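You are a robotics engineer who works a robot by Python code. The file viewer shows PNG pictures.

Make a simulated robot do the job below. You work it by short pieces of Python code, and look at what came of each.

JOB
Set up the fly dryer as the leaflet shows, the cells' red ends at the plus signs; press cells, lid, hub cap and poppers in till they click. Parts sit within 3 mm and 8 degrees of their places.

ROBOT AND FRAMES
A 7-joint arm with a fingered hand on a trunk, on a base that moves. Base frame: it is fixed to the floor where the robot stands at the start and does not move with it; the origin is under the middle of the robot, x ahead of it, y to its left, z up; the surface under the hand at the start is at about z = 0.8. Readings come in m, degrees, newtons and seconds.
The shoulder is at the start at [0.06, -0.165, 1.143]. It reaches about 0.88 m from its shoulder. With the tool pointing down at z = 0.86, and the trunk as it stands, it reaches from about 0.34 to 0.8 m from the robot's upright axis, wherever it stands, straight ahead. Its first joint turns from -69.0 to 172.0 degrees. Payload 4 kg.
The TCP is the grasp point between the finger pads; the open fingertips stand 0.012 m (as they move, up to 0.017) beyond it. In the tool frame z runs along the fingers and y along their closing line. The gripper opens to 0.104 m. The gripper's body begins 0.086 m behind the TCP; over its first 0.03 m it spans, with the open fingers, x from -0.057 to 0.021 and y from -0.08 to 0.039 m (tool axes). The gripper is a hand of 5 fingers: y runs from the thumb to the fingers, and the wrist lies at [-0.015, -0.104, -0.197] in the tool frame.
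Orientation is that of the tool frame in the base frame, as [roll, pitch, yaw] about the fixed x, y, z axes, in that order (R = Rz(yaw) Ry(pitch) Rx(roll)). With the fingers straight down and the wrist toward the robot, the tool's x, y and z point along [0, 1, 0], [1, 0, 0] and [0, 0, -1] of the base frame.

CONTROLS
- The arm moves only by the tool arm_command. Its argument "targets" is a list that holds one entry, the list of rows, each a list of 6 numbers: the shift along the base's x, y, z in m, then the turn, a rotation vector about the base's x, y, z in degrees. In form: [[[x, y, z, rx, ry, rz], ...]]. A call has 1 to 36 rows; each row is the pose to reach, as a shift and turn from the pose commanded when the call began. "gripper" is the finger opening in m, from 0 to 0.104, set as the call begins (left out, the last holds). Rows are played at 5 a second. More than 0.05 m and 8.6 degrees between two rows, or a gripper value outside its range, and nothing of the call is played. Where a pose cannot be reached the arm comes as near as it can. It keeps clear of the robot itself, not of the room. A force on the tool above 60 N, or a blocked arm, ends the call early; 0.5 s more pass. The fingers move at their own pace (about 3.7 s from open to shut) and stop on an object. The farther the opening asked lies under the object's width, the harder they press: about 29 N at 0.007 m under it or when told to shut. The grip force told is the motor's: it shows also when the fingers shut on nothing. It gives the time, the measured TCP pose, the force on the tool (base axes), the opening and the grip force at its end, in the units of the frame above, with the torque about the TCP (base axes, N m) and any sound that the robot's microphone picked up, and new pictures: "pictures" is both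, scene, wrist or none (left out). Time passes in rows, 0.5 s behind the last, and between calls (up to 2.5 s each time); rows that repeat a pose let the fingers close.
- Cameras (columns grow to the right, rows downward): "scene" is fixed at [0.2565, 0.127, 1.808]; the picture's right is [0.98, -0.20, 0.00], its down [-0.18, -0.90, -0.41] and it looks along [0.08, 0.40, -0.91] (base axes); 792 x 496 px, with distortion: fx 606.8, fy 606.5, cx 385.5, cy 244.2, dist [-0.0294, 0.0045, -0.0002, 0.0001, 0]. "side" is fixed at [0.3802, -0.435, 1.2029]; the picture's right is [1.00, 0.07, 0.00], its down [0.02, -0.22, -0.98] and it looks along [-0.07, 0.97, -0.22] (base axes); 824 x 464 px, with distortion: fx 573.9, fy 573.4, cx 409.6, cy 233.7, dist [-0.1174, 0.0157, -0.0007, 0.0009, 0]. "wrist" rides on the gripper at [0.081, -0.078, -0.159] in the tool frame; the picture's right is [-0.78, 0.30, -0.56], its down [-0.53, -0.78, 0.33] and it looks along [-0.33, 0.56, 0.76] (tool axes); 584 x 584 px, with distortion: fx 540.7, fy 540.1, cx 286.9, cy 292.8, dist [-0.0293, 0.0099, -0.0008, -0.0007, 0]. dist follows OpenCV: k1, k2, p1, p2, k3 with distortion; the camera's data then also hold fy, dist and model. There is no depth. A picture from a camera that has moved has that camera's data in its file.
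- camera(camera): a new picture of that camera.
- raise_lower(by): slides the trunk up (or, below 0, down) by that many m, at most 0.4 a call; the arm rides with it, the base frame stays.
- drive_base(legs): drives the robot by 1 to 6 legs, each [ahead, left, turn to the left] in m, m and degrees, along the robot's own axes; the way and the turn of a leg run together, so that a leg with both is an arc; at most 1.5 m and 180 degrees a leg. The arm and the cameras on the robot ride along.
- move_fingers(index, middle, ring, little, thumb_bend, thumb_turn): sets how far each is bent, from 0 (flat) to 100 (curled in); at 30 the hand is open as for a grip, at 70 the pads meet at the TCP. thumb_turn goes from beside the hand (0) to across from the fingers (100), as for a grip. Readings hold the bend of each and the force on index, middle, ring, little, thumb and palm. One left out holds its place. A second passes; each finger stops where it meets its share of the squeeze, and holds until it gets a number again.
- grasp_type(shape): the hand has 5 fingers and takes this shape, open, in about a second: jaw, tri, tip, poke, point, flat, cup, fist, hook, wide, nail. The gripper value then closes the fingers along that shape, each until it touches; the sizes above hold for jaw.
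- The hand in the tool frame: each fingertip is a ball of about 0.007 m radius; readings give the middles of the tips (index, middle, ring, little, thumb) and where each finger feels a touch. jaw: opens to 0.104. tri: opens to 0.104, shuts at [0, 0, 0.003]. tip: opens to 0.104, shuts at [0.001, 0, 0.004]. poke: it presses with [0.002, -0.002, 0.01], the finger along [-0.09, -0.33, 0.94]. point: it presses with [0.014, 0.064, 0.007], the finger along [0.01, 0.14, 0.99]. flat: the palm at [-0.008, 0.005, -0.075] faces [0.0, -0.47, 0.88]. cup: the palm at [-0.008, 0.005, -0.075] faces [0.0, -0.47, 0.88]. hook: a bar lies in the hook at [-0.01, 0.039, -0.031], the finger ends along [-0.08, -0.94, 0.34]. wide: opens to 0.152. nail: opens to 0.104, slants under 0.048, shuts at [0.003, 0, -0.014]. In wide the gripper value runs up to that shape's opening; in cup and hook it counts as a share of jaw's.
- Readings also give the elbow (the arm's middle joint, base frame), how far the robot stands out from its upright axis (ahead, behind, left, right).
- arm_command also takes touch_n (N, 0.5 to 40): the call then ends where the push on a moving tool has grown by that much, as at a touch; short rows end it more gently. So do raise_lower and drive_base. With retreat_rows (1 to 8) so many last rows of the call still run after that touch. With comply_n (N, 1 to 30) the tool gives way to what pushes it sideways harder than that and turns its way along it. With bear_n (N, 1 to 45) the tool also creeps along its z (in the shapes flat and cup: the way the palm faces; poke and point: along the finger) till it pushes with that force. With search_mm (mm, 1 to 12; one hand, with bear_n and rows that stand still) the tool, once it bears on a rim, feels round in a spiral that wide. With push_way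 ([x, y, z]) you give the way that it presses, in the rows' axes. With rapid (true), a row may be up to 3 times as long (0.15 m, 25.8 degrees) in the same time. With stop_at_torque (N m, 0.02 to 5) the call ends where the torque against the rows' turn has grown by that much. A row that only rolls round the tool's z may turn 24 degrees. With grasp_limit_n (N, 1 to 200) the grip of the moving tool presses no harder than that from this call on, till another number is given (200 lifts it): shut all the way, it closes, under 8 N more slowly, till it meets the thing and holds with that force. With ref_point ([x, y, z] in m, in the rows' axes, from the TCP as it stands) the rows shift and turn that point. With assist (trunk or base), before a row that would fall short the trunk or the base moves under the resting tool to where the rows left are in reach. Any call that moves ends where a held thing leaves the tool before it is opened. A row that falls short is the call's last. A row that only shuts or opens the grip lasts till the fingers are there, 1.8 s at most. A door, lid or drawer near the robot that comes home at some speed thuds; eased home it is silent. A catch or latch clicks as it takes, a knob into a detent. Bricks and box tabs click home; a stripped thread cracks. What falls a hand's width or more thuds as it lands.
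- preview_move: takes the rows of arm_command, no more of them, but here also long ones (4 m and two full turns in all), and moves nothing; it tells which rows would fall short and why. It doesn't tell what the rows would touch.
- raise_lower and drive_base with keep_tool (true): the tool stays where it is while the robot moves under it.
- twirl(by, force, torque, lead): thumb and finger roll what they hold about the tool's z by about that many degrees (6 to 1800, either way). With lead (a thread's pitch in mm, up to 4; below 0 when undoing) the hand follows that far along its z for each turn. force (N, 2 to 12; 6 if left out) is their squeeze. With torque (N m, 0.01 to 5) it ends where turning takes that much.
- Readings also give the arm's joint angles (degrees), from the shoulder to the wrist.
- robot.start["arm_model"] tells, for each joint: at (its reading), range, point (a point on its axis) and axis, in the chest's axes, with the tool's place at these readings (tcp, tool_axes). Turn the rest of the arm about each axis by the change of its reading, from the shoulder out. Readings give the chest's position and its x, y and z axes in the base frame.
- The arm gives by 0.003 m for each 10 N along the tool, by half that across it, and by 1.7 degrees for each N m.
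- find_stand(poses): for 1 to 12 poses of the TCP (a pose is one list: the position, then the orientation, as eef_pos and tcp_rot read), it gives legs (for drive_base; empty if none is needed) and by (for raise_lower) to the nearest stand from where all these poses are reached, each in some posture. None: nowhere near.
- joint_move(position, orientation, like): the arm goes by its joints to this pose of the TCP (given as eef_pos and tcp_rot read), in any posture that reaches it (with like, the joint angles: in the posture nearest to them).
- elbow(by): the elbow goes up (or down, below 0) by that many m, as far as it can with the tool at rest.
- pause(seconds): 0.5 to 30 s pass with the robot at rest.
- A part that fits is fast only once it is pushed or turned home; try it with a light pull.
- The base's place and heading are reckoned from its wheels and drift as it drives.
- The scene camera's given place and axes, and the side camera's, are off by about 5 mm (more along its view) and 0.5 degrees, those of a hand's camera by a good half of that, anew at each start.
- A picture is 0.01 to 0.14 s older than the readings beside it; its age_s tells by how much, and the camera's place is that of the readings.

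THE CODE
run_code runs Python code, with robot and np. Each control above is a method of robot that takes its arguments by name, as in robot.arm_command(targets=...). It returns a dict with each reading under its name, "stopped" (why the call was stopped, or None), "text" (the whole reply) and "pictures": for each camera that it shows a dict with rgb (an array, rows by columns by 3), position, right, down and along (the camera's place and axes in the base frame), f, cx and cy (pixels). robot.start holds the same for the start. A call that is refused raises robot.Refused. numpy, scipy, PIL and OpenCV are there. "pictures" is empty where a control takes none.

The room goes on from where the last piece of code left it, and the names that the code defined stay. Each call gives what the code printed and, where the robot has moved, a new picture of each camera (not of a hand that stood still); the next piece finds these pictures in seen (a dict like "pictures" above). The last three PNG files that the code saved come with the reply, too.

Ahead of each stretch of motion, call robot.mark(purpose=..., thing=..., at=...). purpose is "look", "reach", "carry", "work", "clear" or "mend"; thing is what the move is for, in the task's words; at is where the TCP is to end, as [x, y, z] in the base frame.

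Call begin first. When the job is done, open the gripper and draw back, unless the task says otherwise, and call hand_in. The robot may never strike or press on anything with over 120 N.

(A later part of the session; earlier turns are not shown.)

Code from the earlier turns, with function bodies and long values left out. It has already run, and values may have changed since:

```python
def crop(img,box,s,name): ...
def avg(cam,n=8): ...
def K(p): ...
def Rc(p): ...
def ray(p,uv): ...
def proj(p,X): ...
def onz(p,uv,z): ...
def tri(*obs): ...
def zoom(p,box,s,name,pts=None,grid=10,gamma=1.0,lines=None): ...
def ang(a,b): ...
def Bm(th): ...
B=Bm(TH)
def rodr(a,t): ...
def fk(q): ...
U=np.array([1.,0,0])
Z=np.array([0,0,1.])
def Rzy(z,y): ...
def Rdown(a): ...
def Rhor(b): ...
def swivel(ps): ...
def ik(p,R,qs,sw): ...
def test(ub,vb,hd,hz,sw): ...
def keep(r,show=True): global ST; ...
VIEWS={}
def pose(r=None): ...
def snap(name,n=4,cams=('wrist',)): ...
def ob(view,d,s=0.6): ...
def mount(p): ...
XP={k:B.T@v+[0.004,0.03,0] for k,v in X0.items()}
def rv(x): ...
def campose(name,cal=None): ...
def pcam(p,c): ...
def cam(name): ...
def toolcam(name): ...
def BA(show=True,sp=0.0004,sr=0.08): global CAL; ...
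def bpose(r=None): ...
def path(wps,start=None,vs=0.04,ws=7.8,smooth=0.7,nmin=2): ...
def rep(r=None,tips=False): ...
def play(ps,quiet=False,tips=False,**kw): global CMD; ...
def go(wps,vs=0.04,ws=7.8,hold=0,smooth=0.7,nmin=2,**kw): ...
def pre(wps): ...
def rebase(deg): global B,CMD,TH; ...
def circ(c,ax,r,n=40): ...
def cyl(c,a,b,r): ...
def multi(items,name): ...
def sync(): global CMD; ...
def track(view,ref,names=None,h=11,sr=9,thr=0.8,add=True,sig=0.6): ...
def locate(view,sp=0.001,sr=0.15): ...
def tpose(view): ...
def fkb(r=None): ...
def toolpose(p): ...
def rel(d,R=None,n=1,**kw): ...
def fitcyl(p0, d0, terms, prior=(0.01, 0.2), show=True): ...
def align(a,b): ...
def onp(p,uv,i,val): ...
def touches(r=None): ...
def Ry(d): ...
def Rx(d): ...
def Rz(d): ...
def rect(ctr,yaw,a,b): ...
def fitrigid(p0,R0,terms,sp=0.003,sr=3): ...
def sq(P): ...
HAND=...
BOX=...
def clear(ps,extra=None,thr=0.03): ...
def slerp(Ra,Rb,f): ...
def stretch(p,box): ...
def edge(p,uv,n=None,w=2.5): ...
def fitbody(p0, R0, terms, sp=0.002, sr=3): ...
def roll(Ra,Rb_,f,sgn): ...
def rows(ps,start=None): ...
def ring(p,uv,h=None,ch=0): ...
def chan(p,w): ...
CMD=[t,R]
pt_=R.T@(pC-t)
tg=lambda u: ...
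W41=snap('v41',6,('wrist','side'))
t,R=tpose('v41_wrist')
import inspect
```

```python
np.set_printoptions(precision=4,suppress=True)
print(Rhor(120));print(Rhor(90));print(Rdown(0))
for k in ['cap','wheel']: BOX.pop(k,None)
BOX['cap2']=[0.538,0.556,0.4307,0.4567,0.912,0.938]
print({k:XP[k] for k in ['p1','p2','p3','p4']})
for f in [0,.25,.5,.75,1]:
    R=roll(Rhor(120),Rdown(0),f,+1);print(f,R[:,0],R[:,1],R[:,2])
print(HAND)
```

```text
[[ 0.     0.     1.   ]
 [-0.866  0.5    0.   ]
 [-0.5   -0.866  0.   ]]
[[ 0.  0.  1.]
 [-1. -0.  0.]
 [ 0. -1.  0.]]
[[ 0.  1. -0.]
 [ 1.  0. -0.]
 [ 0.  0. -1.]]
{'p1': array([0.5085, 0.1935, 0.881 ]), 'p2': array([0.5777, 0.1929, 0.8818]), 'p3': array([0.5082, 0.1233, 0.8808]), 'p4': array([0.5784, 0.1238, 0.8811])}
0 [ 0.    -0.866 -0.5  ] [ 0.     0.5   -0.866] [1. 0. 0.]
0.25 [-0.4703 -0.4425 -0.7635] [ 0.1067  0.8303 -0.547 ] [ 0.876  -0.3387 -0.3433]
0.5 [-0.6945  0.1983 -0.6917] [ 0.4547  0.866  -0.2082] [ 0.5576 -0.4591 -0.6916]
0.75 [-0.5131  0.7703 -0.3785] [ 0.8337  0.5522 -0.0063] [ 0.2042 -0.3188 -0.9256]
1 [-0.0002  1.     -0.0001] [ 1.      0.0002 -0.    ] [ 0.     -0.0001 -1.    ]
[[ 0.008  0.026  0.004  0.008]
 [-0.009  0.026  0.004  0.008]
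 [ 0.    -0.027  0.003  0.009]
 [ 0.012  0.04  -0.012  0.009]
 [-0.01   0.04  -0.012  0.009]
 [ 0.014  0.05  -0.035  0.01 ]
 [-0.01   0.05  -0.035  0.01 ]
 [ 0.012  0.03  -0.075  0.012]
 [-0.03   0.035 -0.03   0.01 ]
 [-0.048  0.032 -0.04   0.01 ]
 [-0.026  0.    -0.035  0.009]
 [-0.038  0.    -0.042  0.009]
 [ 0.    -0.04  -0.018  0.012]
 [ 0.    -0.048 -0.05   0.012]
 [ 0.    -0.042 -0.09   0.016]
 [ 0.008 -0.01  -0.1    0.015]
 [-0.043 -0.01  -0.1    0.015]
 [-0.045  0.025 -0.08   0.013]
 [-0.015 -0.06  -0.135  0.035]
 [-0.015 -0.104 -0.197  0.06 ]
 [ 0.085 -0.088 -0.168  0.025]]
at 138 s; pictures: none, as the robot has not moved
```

```python
Ra=CMD[1].copy()
def rr(f): return roll(Rhor(120),Rdown(0),f,+1)
wA=[(np.array([0.505,0.4433,0.927]),None,0.02),(np.array([0.475,0.40,0.94]),rr(0.15)),(np.array([0.47,0.33,0.95]),rr(0.35)),(np.array([0.475,0.27,0.955]),rr(0.5))]
wB=[(np.array([0.49,0.19,0.95]),rr(0.75)),(np.array([0.5065,0.1233,0.915]),Rdown(0))]
ps=path(wA+wB);print(len(ps))
clear(ps)
from scipy.spatial.transform import Rotation as Rot
print([round(np.degrees(np.linalg.norm(Rot.from_matrix(R@Ra.T).as_rotvec()))) for p,R in ps])
pre(wA+wB)
```

```text
24
clearance (m,row,sphere): {'shaft': (0.0094, 0, 1), 'wheel2': (0.0112, 0, 2), 'cap2': (0.0007, 0, 1), 'p3': (0.0248, 23, 0)} rows 24
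[0, 1, 5, 12, 19, 27, 35, 42, 50, 58, 66, 73, 81, 89, 96, 104, 112, 119, 127, 135, 142, 150, 156, 160]
24 every row is in reach
fingertips at the last pose, as now bent (base frame): [[0.414, 0.341, 0.911], [0.423, 0.324, 0.911], [0.412, 0.301, 0.98], [0.415, 0.289, 0.985], [0.389, 0.318, 0.912]]
at 138 s; pictures: scene, wrist, side
```

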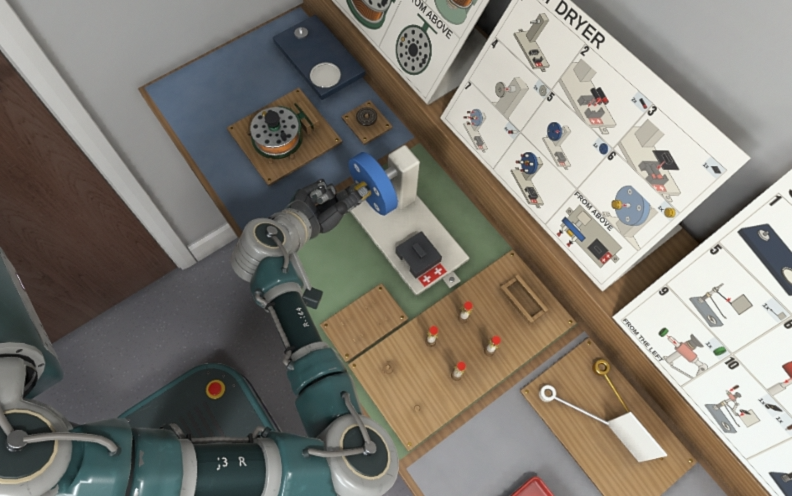

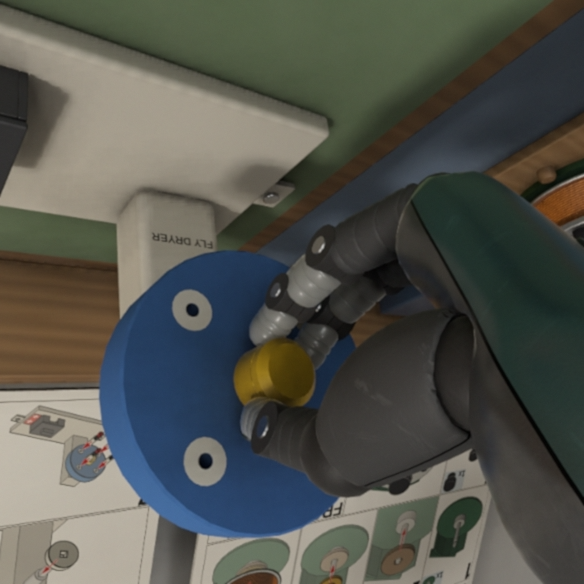

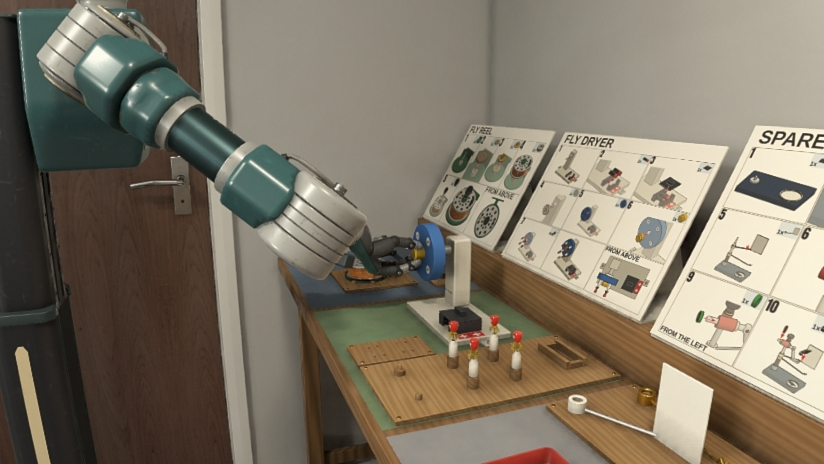

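```python
robot.mark(purpose='clear',thing='hub cap',at=(B@np.array([0.50,0.4433,0.927])).tolist())
r=rel(np.array([0.0008,0,0]),n=1,gripper=0.036)
r=go([(np.array([0.50,0.4433,0.927]),None,0.015)],tips=True)
W=snap('v42',4,('wrist','side','scene'))
```

```text
t 140.3 p [0.5391 0.4421 0.9258] dev mm [-2.4 -1.2 -0. ] deg [0.14 0.11 0.03] F [-0.1 -0.  -0.2] T [-0.01 -0.02  0.02]
   gap 0.0377 grip 0.1 tri ff [0.0, 0.0, 0.0, 0.0, 0.0, 0.0] q [50.1, 28.6, -88.8, 108.4, -5.5, -60.8, -66.2] elb [0.28 0.09 1.07] base [-0.1888, 0.3556, 24.9] 1.2677
   >> joints allow a turn about the tool's z of: [100.0, -120.0]
t 141.8 p [0.4973 0.4434 0.9264] dev mm [-2.7  0.1 -0.6] deg [ 0.14  0.11 -0.07] F [-0.8 -0.3 -0.5] T [ 0.01 -0.   -0.02]
   gap 0.0382 grip 0.1 tri ff [0.1, 0.1, 0.1, 0.0, 0.0, 0.1] q [47.0, 29.7, -90.0, 114.8, -9.4, -66.2, -65.3] elb [0.27 0.09 1.06] base [-0.1888, 0.3556, 24.9] 1.2677
   bend [56.0, 56.0, 95.0, 96.0, 55.0, 100.0] tips [[0.0093, 0.0254, 0.0039], [-0.0086, 0.0251, 0.0046], [-0.0256, -0.0065, -0.0555], [-0.0369, -0.0076, -0.0617], [0.0005, -0.0258, 0.0028]]
   >> joints allow a turn about the tool's z of: [60.0, -80.0]
at 142 s; pictures: scene, wrist, side
```

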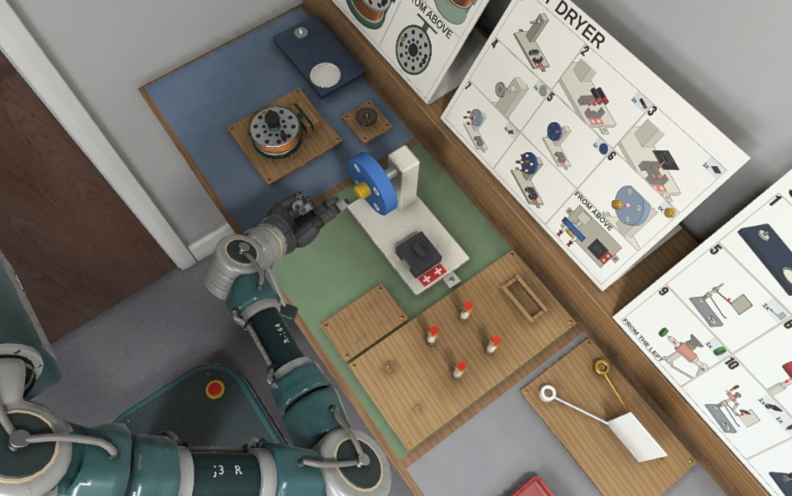

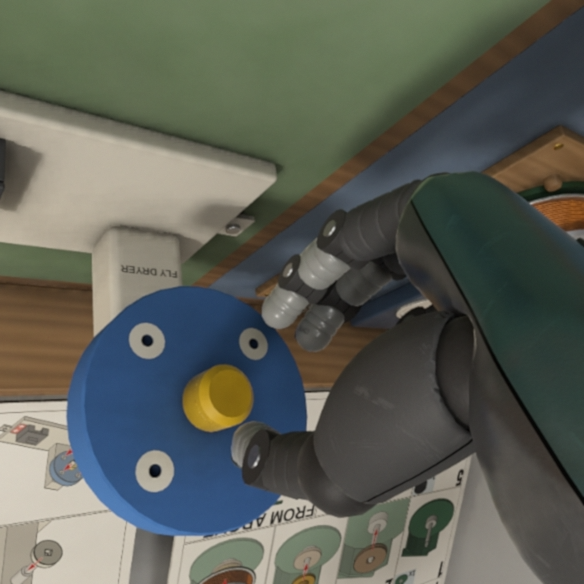

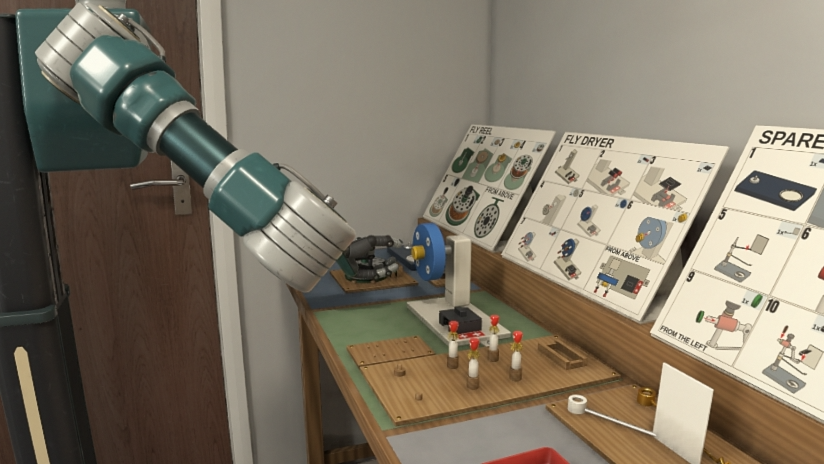

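```python
print([k for k in XP]); print({k:XP[k] for k in XP if k.startswith('G')})
print(track('v42_wrist','v38_wrist',names=['tD','tE'],h=8))
print(locate('v42_wrist'))
c=cam('v42_wrist')
for n,uv in [('G4',(147,340)),('G3',(253,343)),('G2',(154,471))]:
    q=ring(c,uv,28); print(n,q)
    q=np.array(q[0]) if isinstance(q,tuple) else np.array(q)
    print('  ',onp(c,q,np.array([0.5561,0,0]),U) if True else '')
```

```text
['s1', 's2', 's3', 's4', 'b1', 'b3', 'b2', 'washer', 'lidL', 'lidN', 'lidR', 'plus1', 'plus2', 'baseFL', 'baseBR', 'shaft', 'postN', 'postR', 'postL', 'p1', 'p2', 'p3', 'p4', 'cap', 'w1', 'w2', 'w3', 'w4', 'wc', 'peg', 'ring', 'lidF', 'tabR', 'tabL', 'hBL', 'hBR', 'hFL', 'hBLi', 'hBRi', 'hFLi', 'hFLb', 'hFRb', 'hFLib', 'hFRib', 'hFR', 'c1', 'c2', 'c3', 'c4', 'c5', 'c6', 'tD', 'tE', 'endTR', 'endTL', 'topR', 'topL', 'b4', 'r1', 'G2', 'G4', 'G1', 'G3']
{'G2': array([0.5561, 0.4165, 0.9517]), 'G4': array([0.5561, 0.4165, 0.8977]), 'G1': array([0.5559, 0.4707, 0.9514]), 'G3': array([0.5564, 0.4709, 0.8978])}
tD [2.1 0.7] 0.99; tE [2.  0.7] 0.98; 
{'tD': array([152.8905, 272.0623]), 'tE': array([131.8488, 268.9207])}
v42_wrist true-read [ 0.16 -0.97 -0.33 -0.02  0.01 -0.03] n 2 rms 0.13
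None
G4 [146.4277 340.3847]
Traceback (most recent call last):
  File "code88", line 8, in <module>
    print('  ',onp(c,q,np.array([0.5561,0,0]),U) if True else '')
               ~~~^^^^^^^^^^^^^^^^^^^^^^^^^^^^^^
  File "code33", line 3, in onp
    o,d=ray(p,uv);return o+d*(val-o[i])/d[i]
                                  ~^^^
IndexError: arrays used as indices must be of integer (or boolean) type
at 142 s; pictures: none, as the robot has not moved
```

```python
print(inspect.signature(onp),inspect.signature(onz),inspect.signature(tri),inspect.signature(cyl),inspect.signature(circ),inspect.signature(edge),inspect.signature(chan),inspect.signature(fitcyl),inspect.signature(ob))
for n,uv in [('G4',(147,340)),('G3',(253,343)),('G2',(154,471))]:
    q=ring(c,uv,28); print(n,q,onp(c,q,0,0.5561))
# cap overlay
L=cyl(c,np.array([0.538,0.4437,0.9249]),np.array([0.5561,0.4437,0.9249]),0.013)
zoom(c,(150,330,290,470),6,'a.png',lines=L,grid=0)
cd=cam('v42_side')
zoom(cd,(395,215,480,290),10,'b.png',lines=cyl(cd,np.array([0.538,0.4437,0.9249]),np.array([0.5561,0.4437,0.9249]),0.013),grid=0)
```

```text
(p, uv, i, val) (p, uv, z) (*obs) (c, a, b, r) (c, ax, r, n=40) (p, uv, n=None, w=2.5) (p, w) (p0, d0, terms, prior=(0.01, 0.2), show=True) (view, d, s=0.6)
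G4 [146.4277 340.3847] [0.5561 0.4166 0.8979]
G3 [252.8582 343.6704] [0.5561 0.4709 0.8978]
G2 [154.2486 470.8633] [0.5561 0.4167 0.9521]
at 142 s; pictures: a.png, b.png
```

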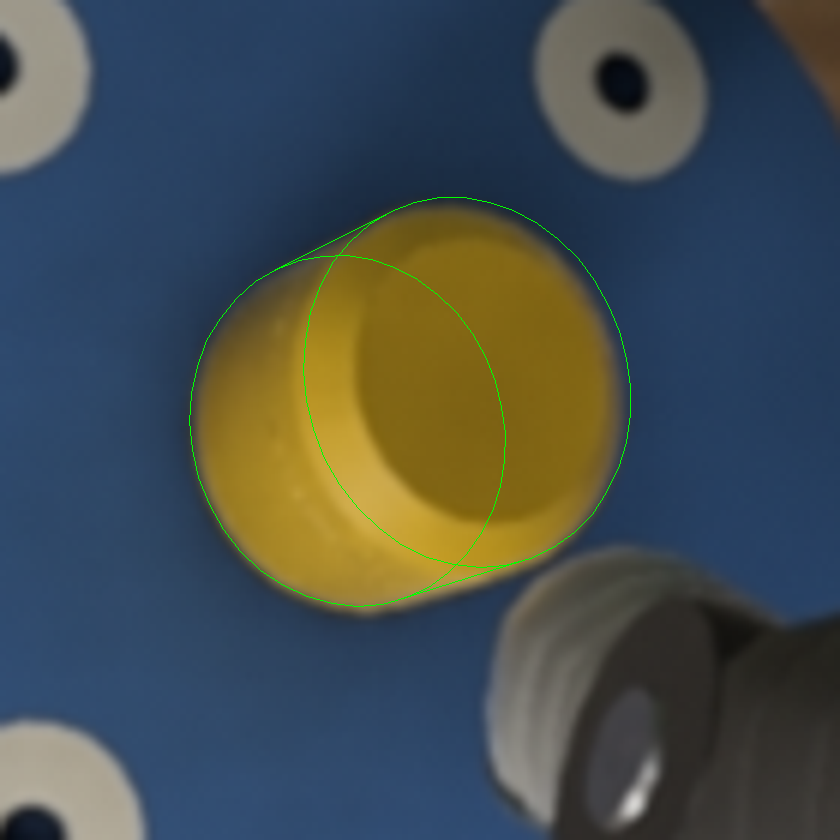

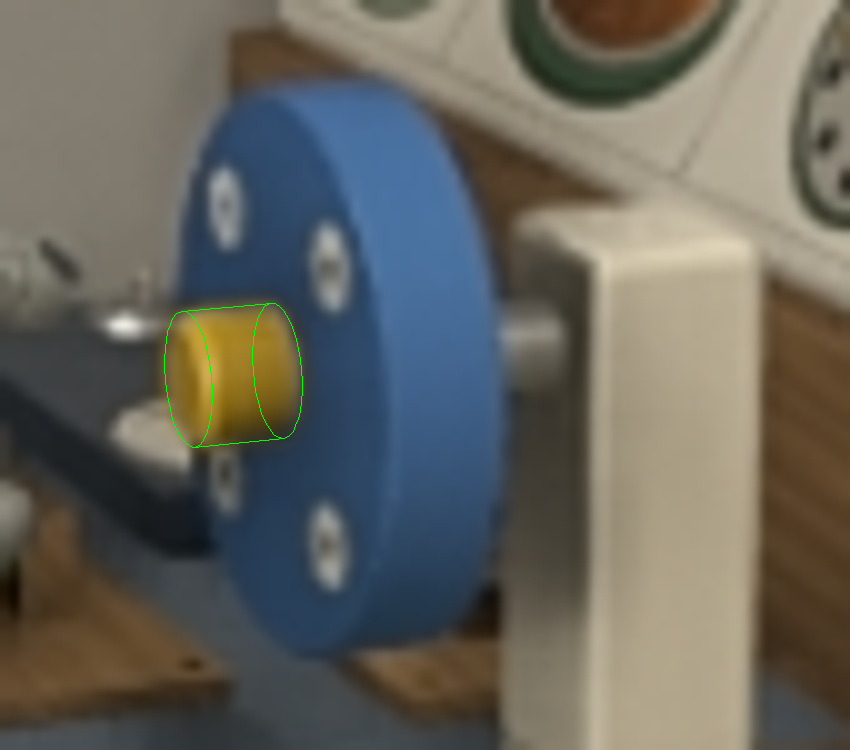

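```python
print(tpose('v42_wrist')[0],CMD[0])
CMD=list(tpose('v42_wrist'))
w=[(np.array([0.478,0.40,0.94]),rr(0.15)),(np.array([0.47,0.33,0.95]),rr(0.35)),(np.array([0.475,0.27,0.955]),rr(0.5)),(np.array([0.49,0.19,0.95]),rr(0.75)),(np.array([0.5065,0.1233,0.905]),Rdown(0))]
clear(path(w))
robot.mark(purpose='reach',thing='popper',at=(B@np.array([0.5065,0.1233,0.842])).tolist())
r=go(w,gripper=0.032,tips=True)
W=snap('v43',4,('wrist','side','scene'))
```

```text
[0.4976 0.4429 0.9268] [0.5    0.4433 0.927 ]
clearance (m,row,sphere): {'p3': (0.0164, 22, 0)} rows 23
t 147.5 p [0.5071 0.1236 0.9049] dev mm [ 0.6  0.3 -0.1] deg [-0.1   0.2   0.25] F [-0.4 -0.2  0.5] T [-0.01 -0.   -0.02]
   gap 0.0326 grip 0.1 tri ff [0.1, 0.1, 0.1, 0.1, 0.0, 0.1] q [17.2, 54.1, -25.4, 109.5, 36.7, -65.6, 33.0] elb [ 0.12 -0.03  1.07] base [-0.1888, 0.3556, 24.9] 1.2665
   bend [58.0, 58.0, 95.0, 96.0, 58.0, 100.0] tips [[0.0085, 0.0229, 0.0037], [-0.0089, 0.023, 0.0047], [-0.0253, -0.0072, -0.0572], [-0.0369, -0.0074, -0.0617], [-0.0002, -0.0245, 0.0037]]
   >> joints allow a turn about the tool's z of: [70.0, -200.0]
at 148 s; pictures: scene, wrist, side
```

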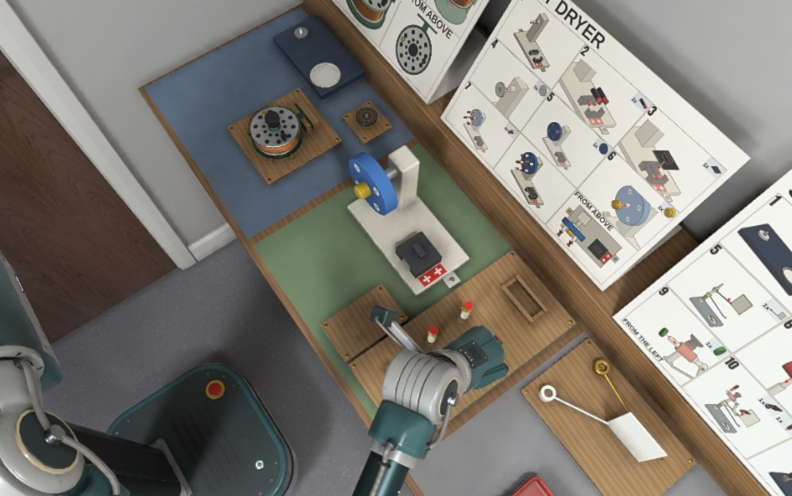

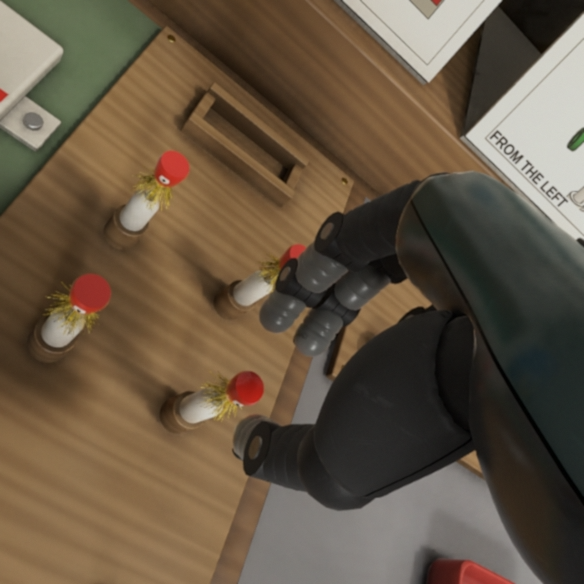

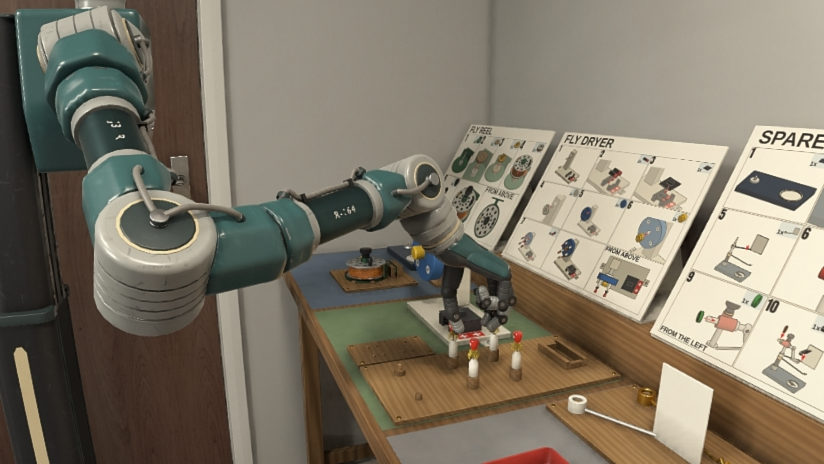

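```python
c=cam('v43_wrist')
pts={k:proj(c,XP[k]) for k in ['p1','p2','p3','p4','s1','s2','s3','s4','b1','b2','b3','b4']}
print(pts)
a=zoom(c,(145,350,285,450),8,'a.png',pts=[pts['p3']],gamma=0.7)
b=zoom(c,(10,130,210,380),4,'b.png',pts=[pts['p1'],pts['p2']],gamma=0.7)
cd=cam('v43_side')
zoom(cd,(435,300,535,400),10,'c.png',gamma=0.8)
```

```text
{'p1': array([[ 92.6432, 289.7187]]), 'p2': array([[176.6773, 164.0826]]), 'p3': array([[249.7932, 386.4954]]), 'p4': array([[300.6561, 255.4114]]), 's1': array([[-733.0443,  508.7608]]), 's2': array([[-282.881 ,  196.2125]]), 's3': array([[-109.8086,  290.0441]]), 's4': array([[-387.0465,  590.7119]]), 'b1': array([[-303.5451,  614.5189]]), 'b2': array([[117.1163, 748.5754]]), 'b3': array([[344.0215, 180.7467]]), 'b4': array([[171.4398,  37.4842]])}
Traceback (most recent call last):
  File "code91", line 4, in <module>
    a=zoom(c,(145,350,285,450),8,'a.png',pts=[pts['p3']],gamma=0.7)
  File "code2", line 40, in zoom
    for u,v in pts:
        ^^^
ValueError: not enough values to unpack (expected 2, got 1)
at 148 s; pictures: none, as the robot has not moved
```

```python
P=lambda c,X: proj(c,np.array(X))[0]
a=zoom(c,(145,350,285,450),8,'a.png',pts=[pts['p3'][0]],gamma=0.7)
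b=zoom(c,(10,20,370,380),3,'b.png',pts=[pts[k][0] for k in ['p1','p2','b3','b4']],gamma=0.7,grid=20)
cd=cam('v43_side')
zoom(cd,(435,300,535,400),10,'c.png',gamma=0.8)
```

```text
at 148 s; pictures: a.png, b.png, c.png
```

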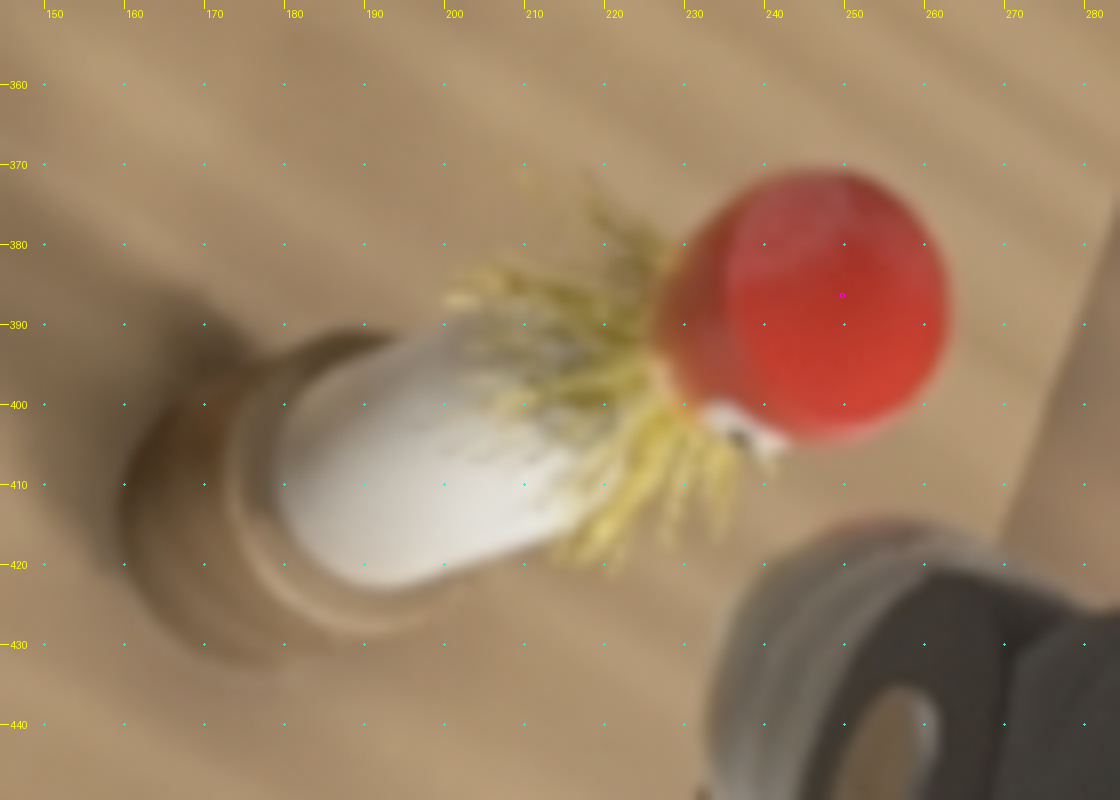

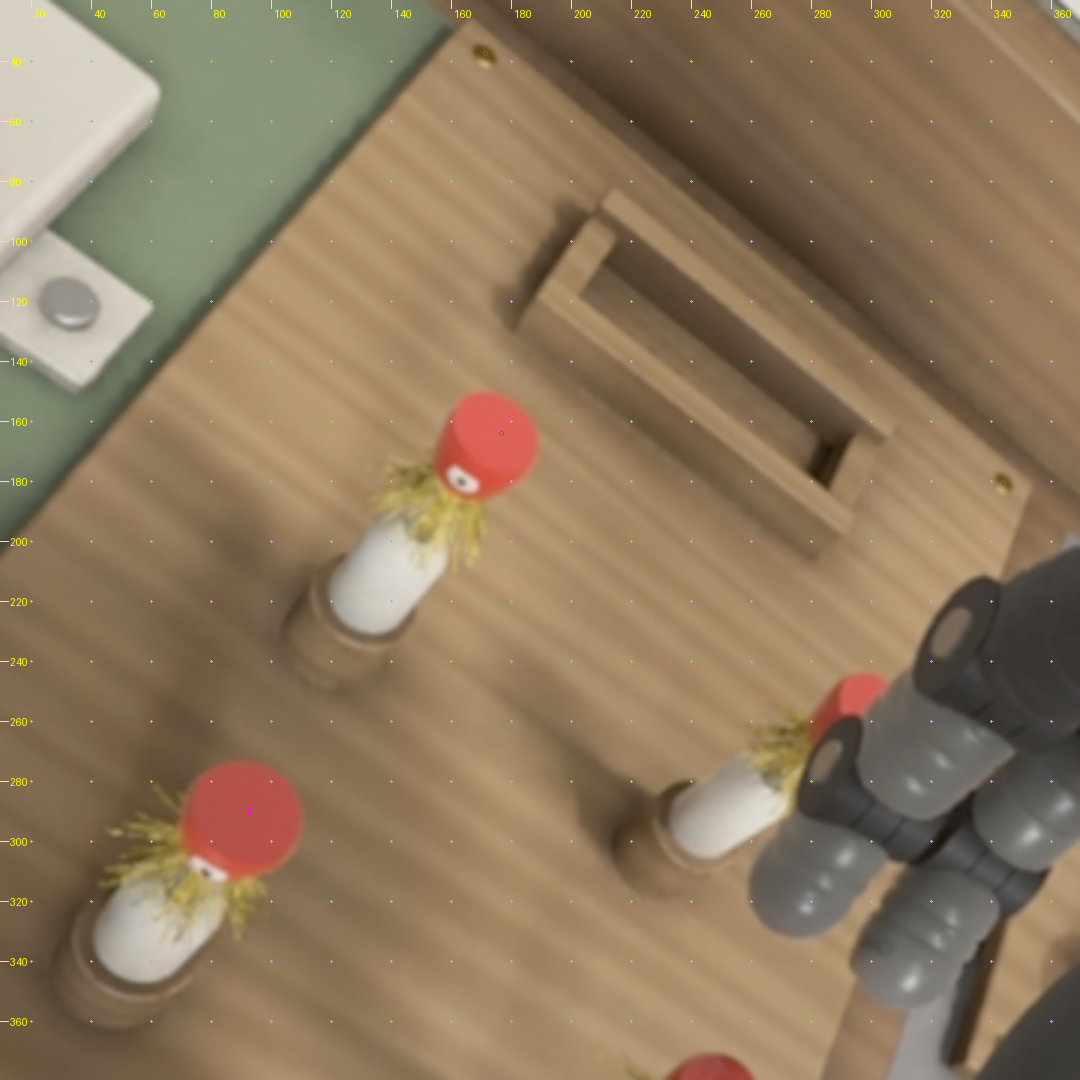

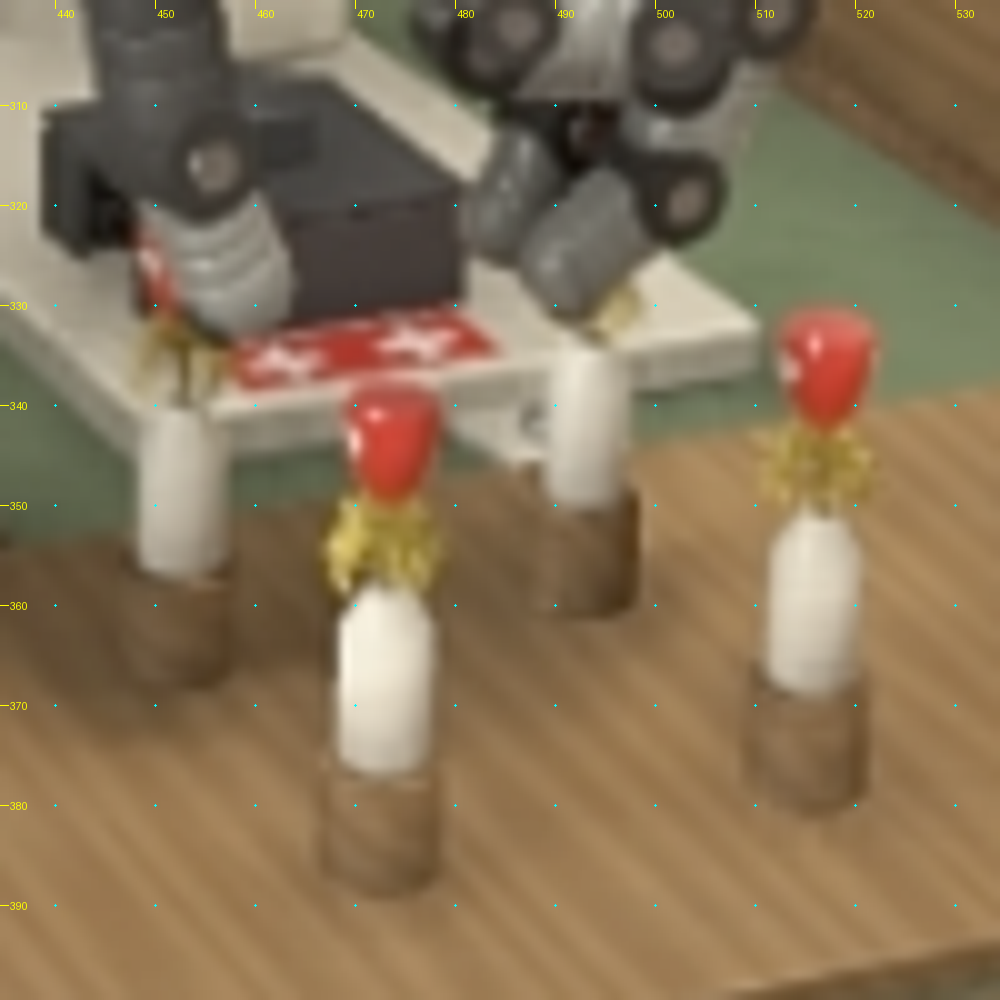

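```python
ob('v43_wrist',{'b3':(344.0,180.6),'b4':(171.0,38.2)},0.6)
print(P(c,XP['tabR']))
locate('v43_wrist');c=cam('v43_wrist');cd=cam('v43_side');cs=cam('v43_scene')
print(tpose('v43_wrist')[0])
# head-top centres
for k,uw,ud in [('p3',(249.3,387.6),(473.7,339.8)),('p2',(174.6,163.6),None),('p1',(92.0,290.5),None)]:
    if ud is not None: print(k,tri((c,uw),(cd,ud)))
    for z in (0.8795,0.8805): print(k,onz(c,uw,z))
def popl(c,b,d,H=0.0565,rh=0.0068):
    b=np.array(b);d=np.array(d)
    return cyl(c,b,b+d*0.021,0.00675)+[proj(c,circ(b+d*H,d,rh))]
L=[];Ld=[]
for k in ['p1','p2','p3','p4']:
    b=np.array([XP[k][0],XP[k][1],0.8238])
    L+=popl(c,b,Z);Ld+=popl(cd,b,Z)
    L+=cyl(c,b*[1,1,0]+[0,0,0.8083],b*[1,1,0]+[0,0,0.8238],0.0085);Ld+=cyl(cd,b*[1,1,0]+[0,0,0.8083],b*[1,1,0]+[0,0,0.8238],0.0085)
zoom(c,(145,350,285,450),8,'a.png',lines=L,gamma=0.7)
zoom(c,(10,130,330,380),4,'b.png',lines=L,gamma=0.7,grid=0)
zoom(cd,(435,300,535,400),10,'c.png',lines=Ld,gamma=0.8,grid=0)
```

```text
[ 32.9463 119.8016]
v43_wrist true-read [ 0.03  0.05  0.16  0.06 -0.01 -0.04] n 2 rms 0.36
[0.5073 0.1237 0.9051]
p3 (array([0.508 , 0.1231, 0.8802]), [0.1, 0.1])
p3 [0.5085 0.1228 0.8795]
p3 [0.508  0.1232 0.8805]
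p2 [0.5795 0.1936 0.8795]
p2 [0.5787 0.1937 0.8805]
p1 [0.509  0.1935 0.8795]
p1 [0.5085 0.1936 0.8805]
at 148 s; pictures: a.png, b.png, c.png
```

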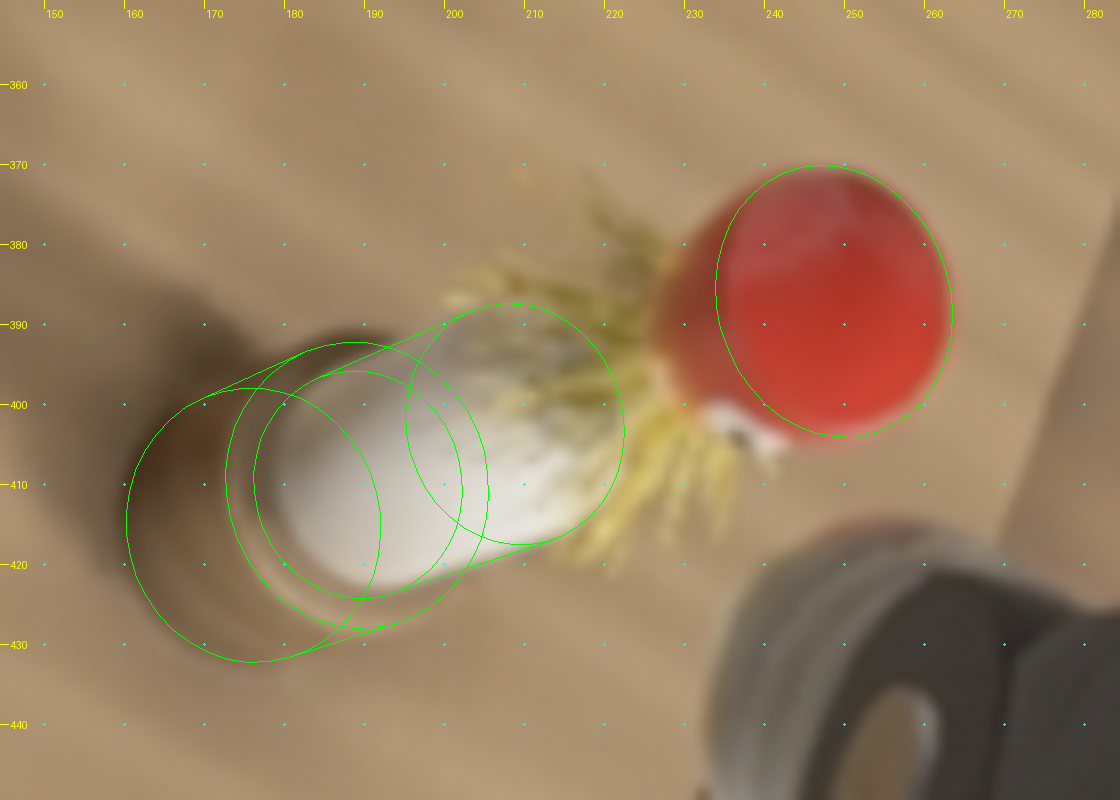

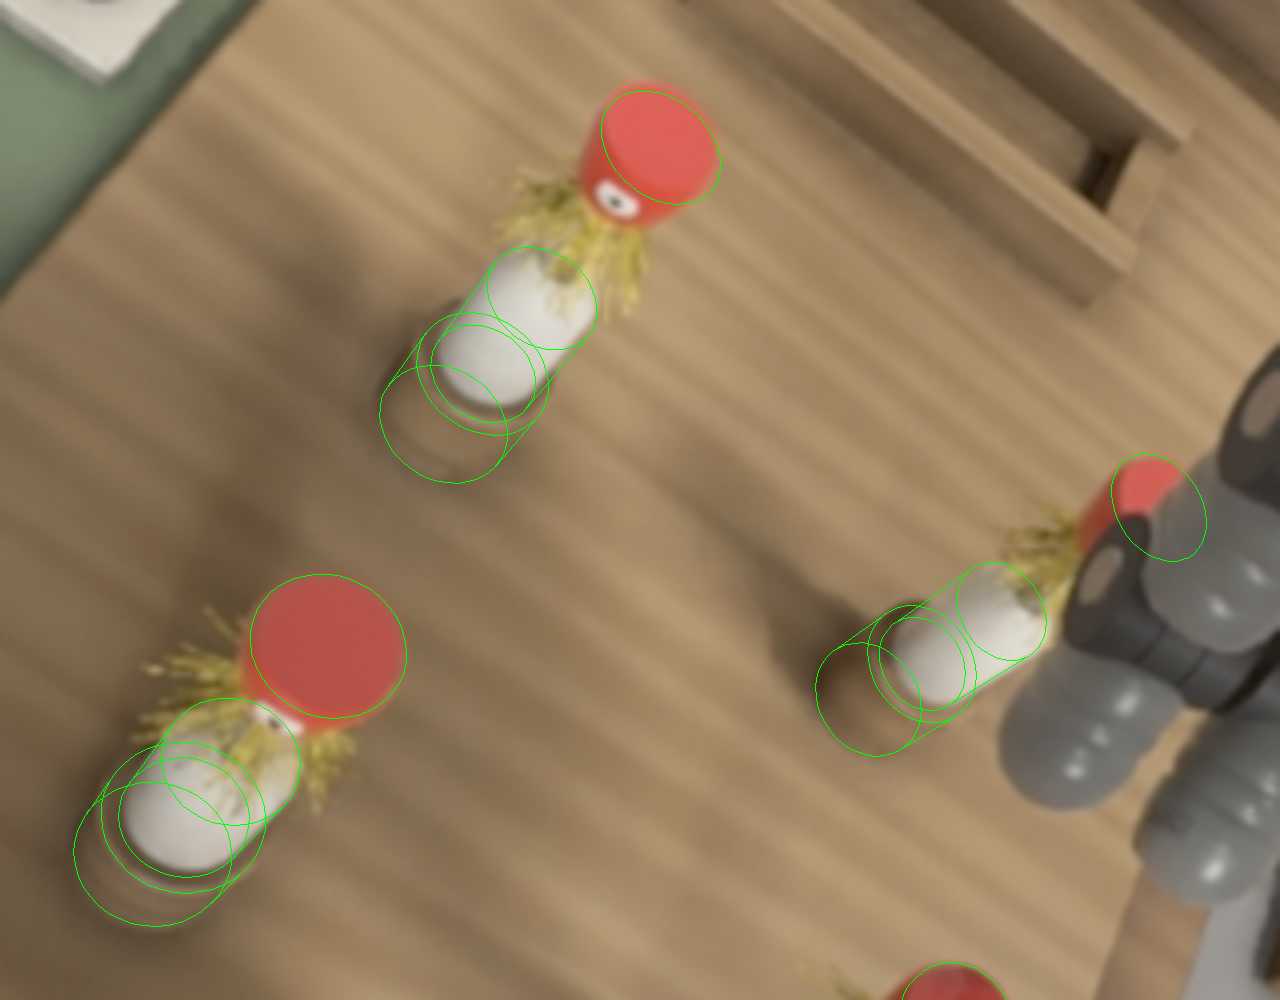

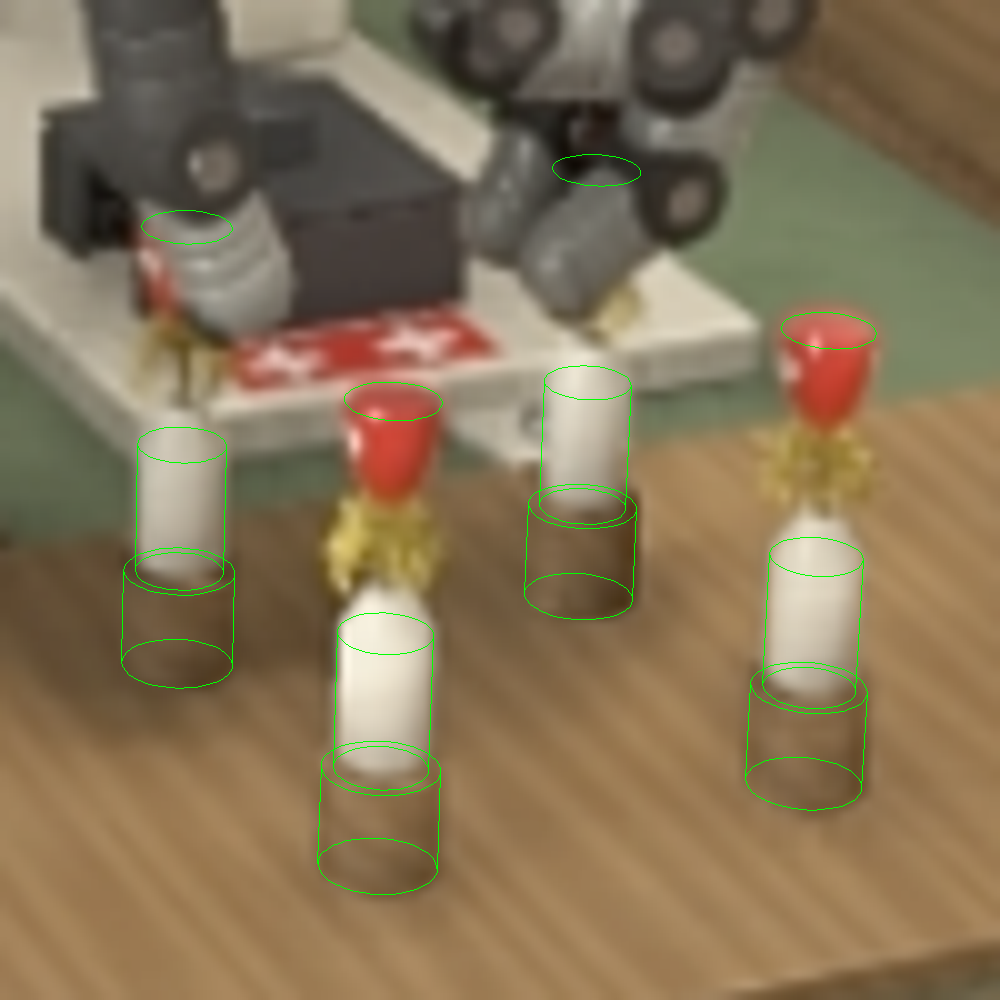

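```python
CMD=list(tpose('v43_wrist'))
PP={'p3':np.array([0.5081,0.1232]),'p4':np.array([0.5784,0.1237]),'p1':np.array([0.5085,0.1935]),'p2':np.array([0.5783,0.1935])}
g=np.array([PP['p3'][0]-0.0015,PP['p3'][1],0.844])
robot.mark(purpose='reach',thing='popper',at=(B@g).tolist())
r=go([(g+[0,0,0.04],Rdown(0),0.02),(g,None,0.014)],hold=1,tips=True)
W=snap('v44',3,('wrist','side'))
c=cam('v44_wrist');cd=cam('v44_side')
b=np.array([*PP['p3'],0.8238])
zoom(c,(200,290,360,470),6,'a.png',lines=popl(c,b,Z),gamma=0.7)
zoom(cd,(435,310,535,400),10,'c.png',lines=popl(cd,b,Z),gamma=0.8,grid=0)
```

```text
t 149.1 p [0.5071 0.1222 0.8445] dev mm [ 0.5 -1.   0.5] deg [-0.   -0.1  -0.05] F [ 0.5 -0.1  0.2] T [-0.03  0.01  0.03]
   gap 0.0326 grip 0.1 tri ff [0.0, 0.1, 0.1, 0.0, 0.0, 0.0] q [13.3, 50.5, -27.3, 103.2, 31.5, -57.7, 32.5] elb [ 0.11 -0.02  1.05] base [-0.1888, 0.3556, 24.9] 1.2665
   bend [58.0, 58.0, 95.0, 96.0, 58.0, 100.0] tips [[0.0085, 0.0229, 0.0037], [-0.0089, 0.023, 0.0047], [-0.0253, -0.0072, -0.0572], [-0.0369, -0.0074, -0.0617], [-0.0002, -0.0245, 0.0037]]
   >> joints allow a turn about the tool's z of: [210.0, -190.0]
at 149 s; pictures: scene, wrist, side, a.png, c.png
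```

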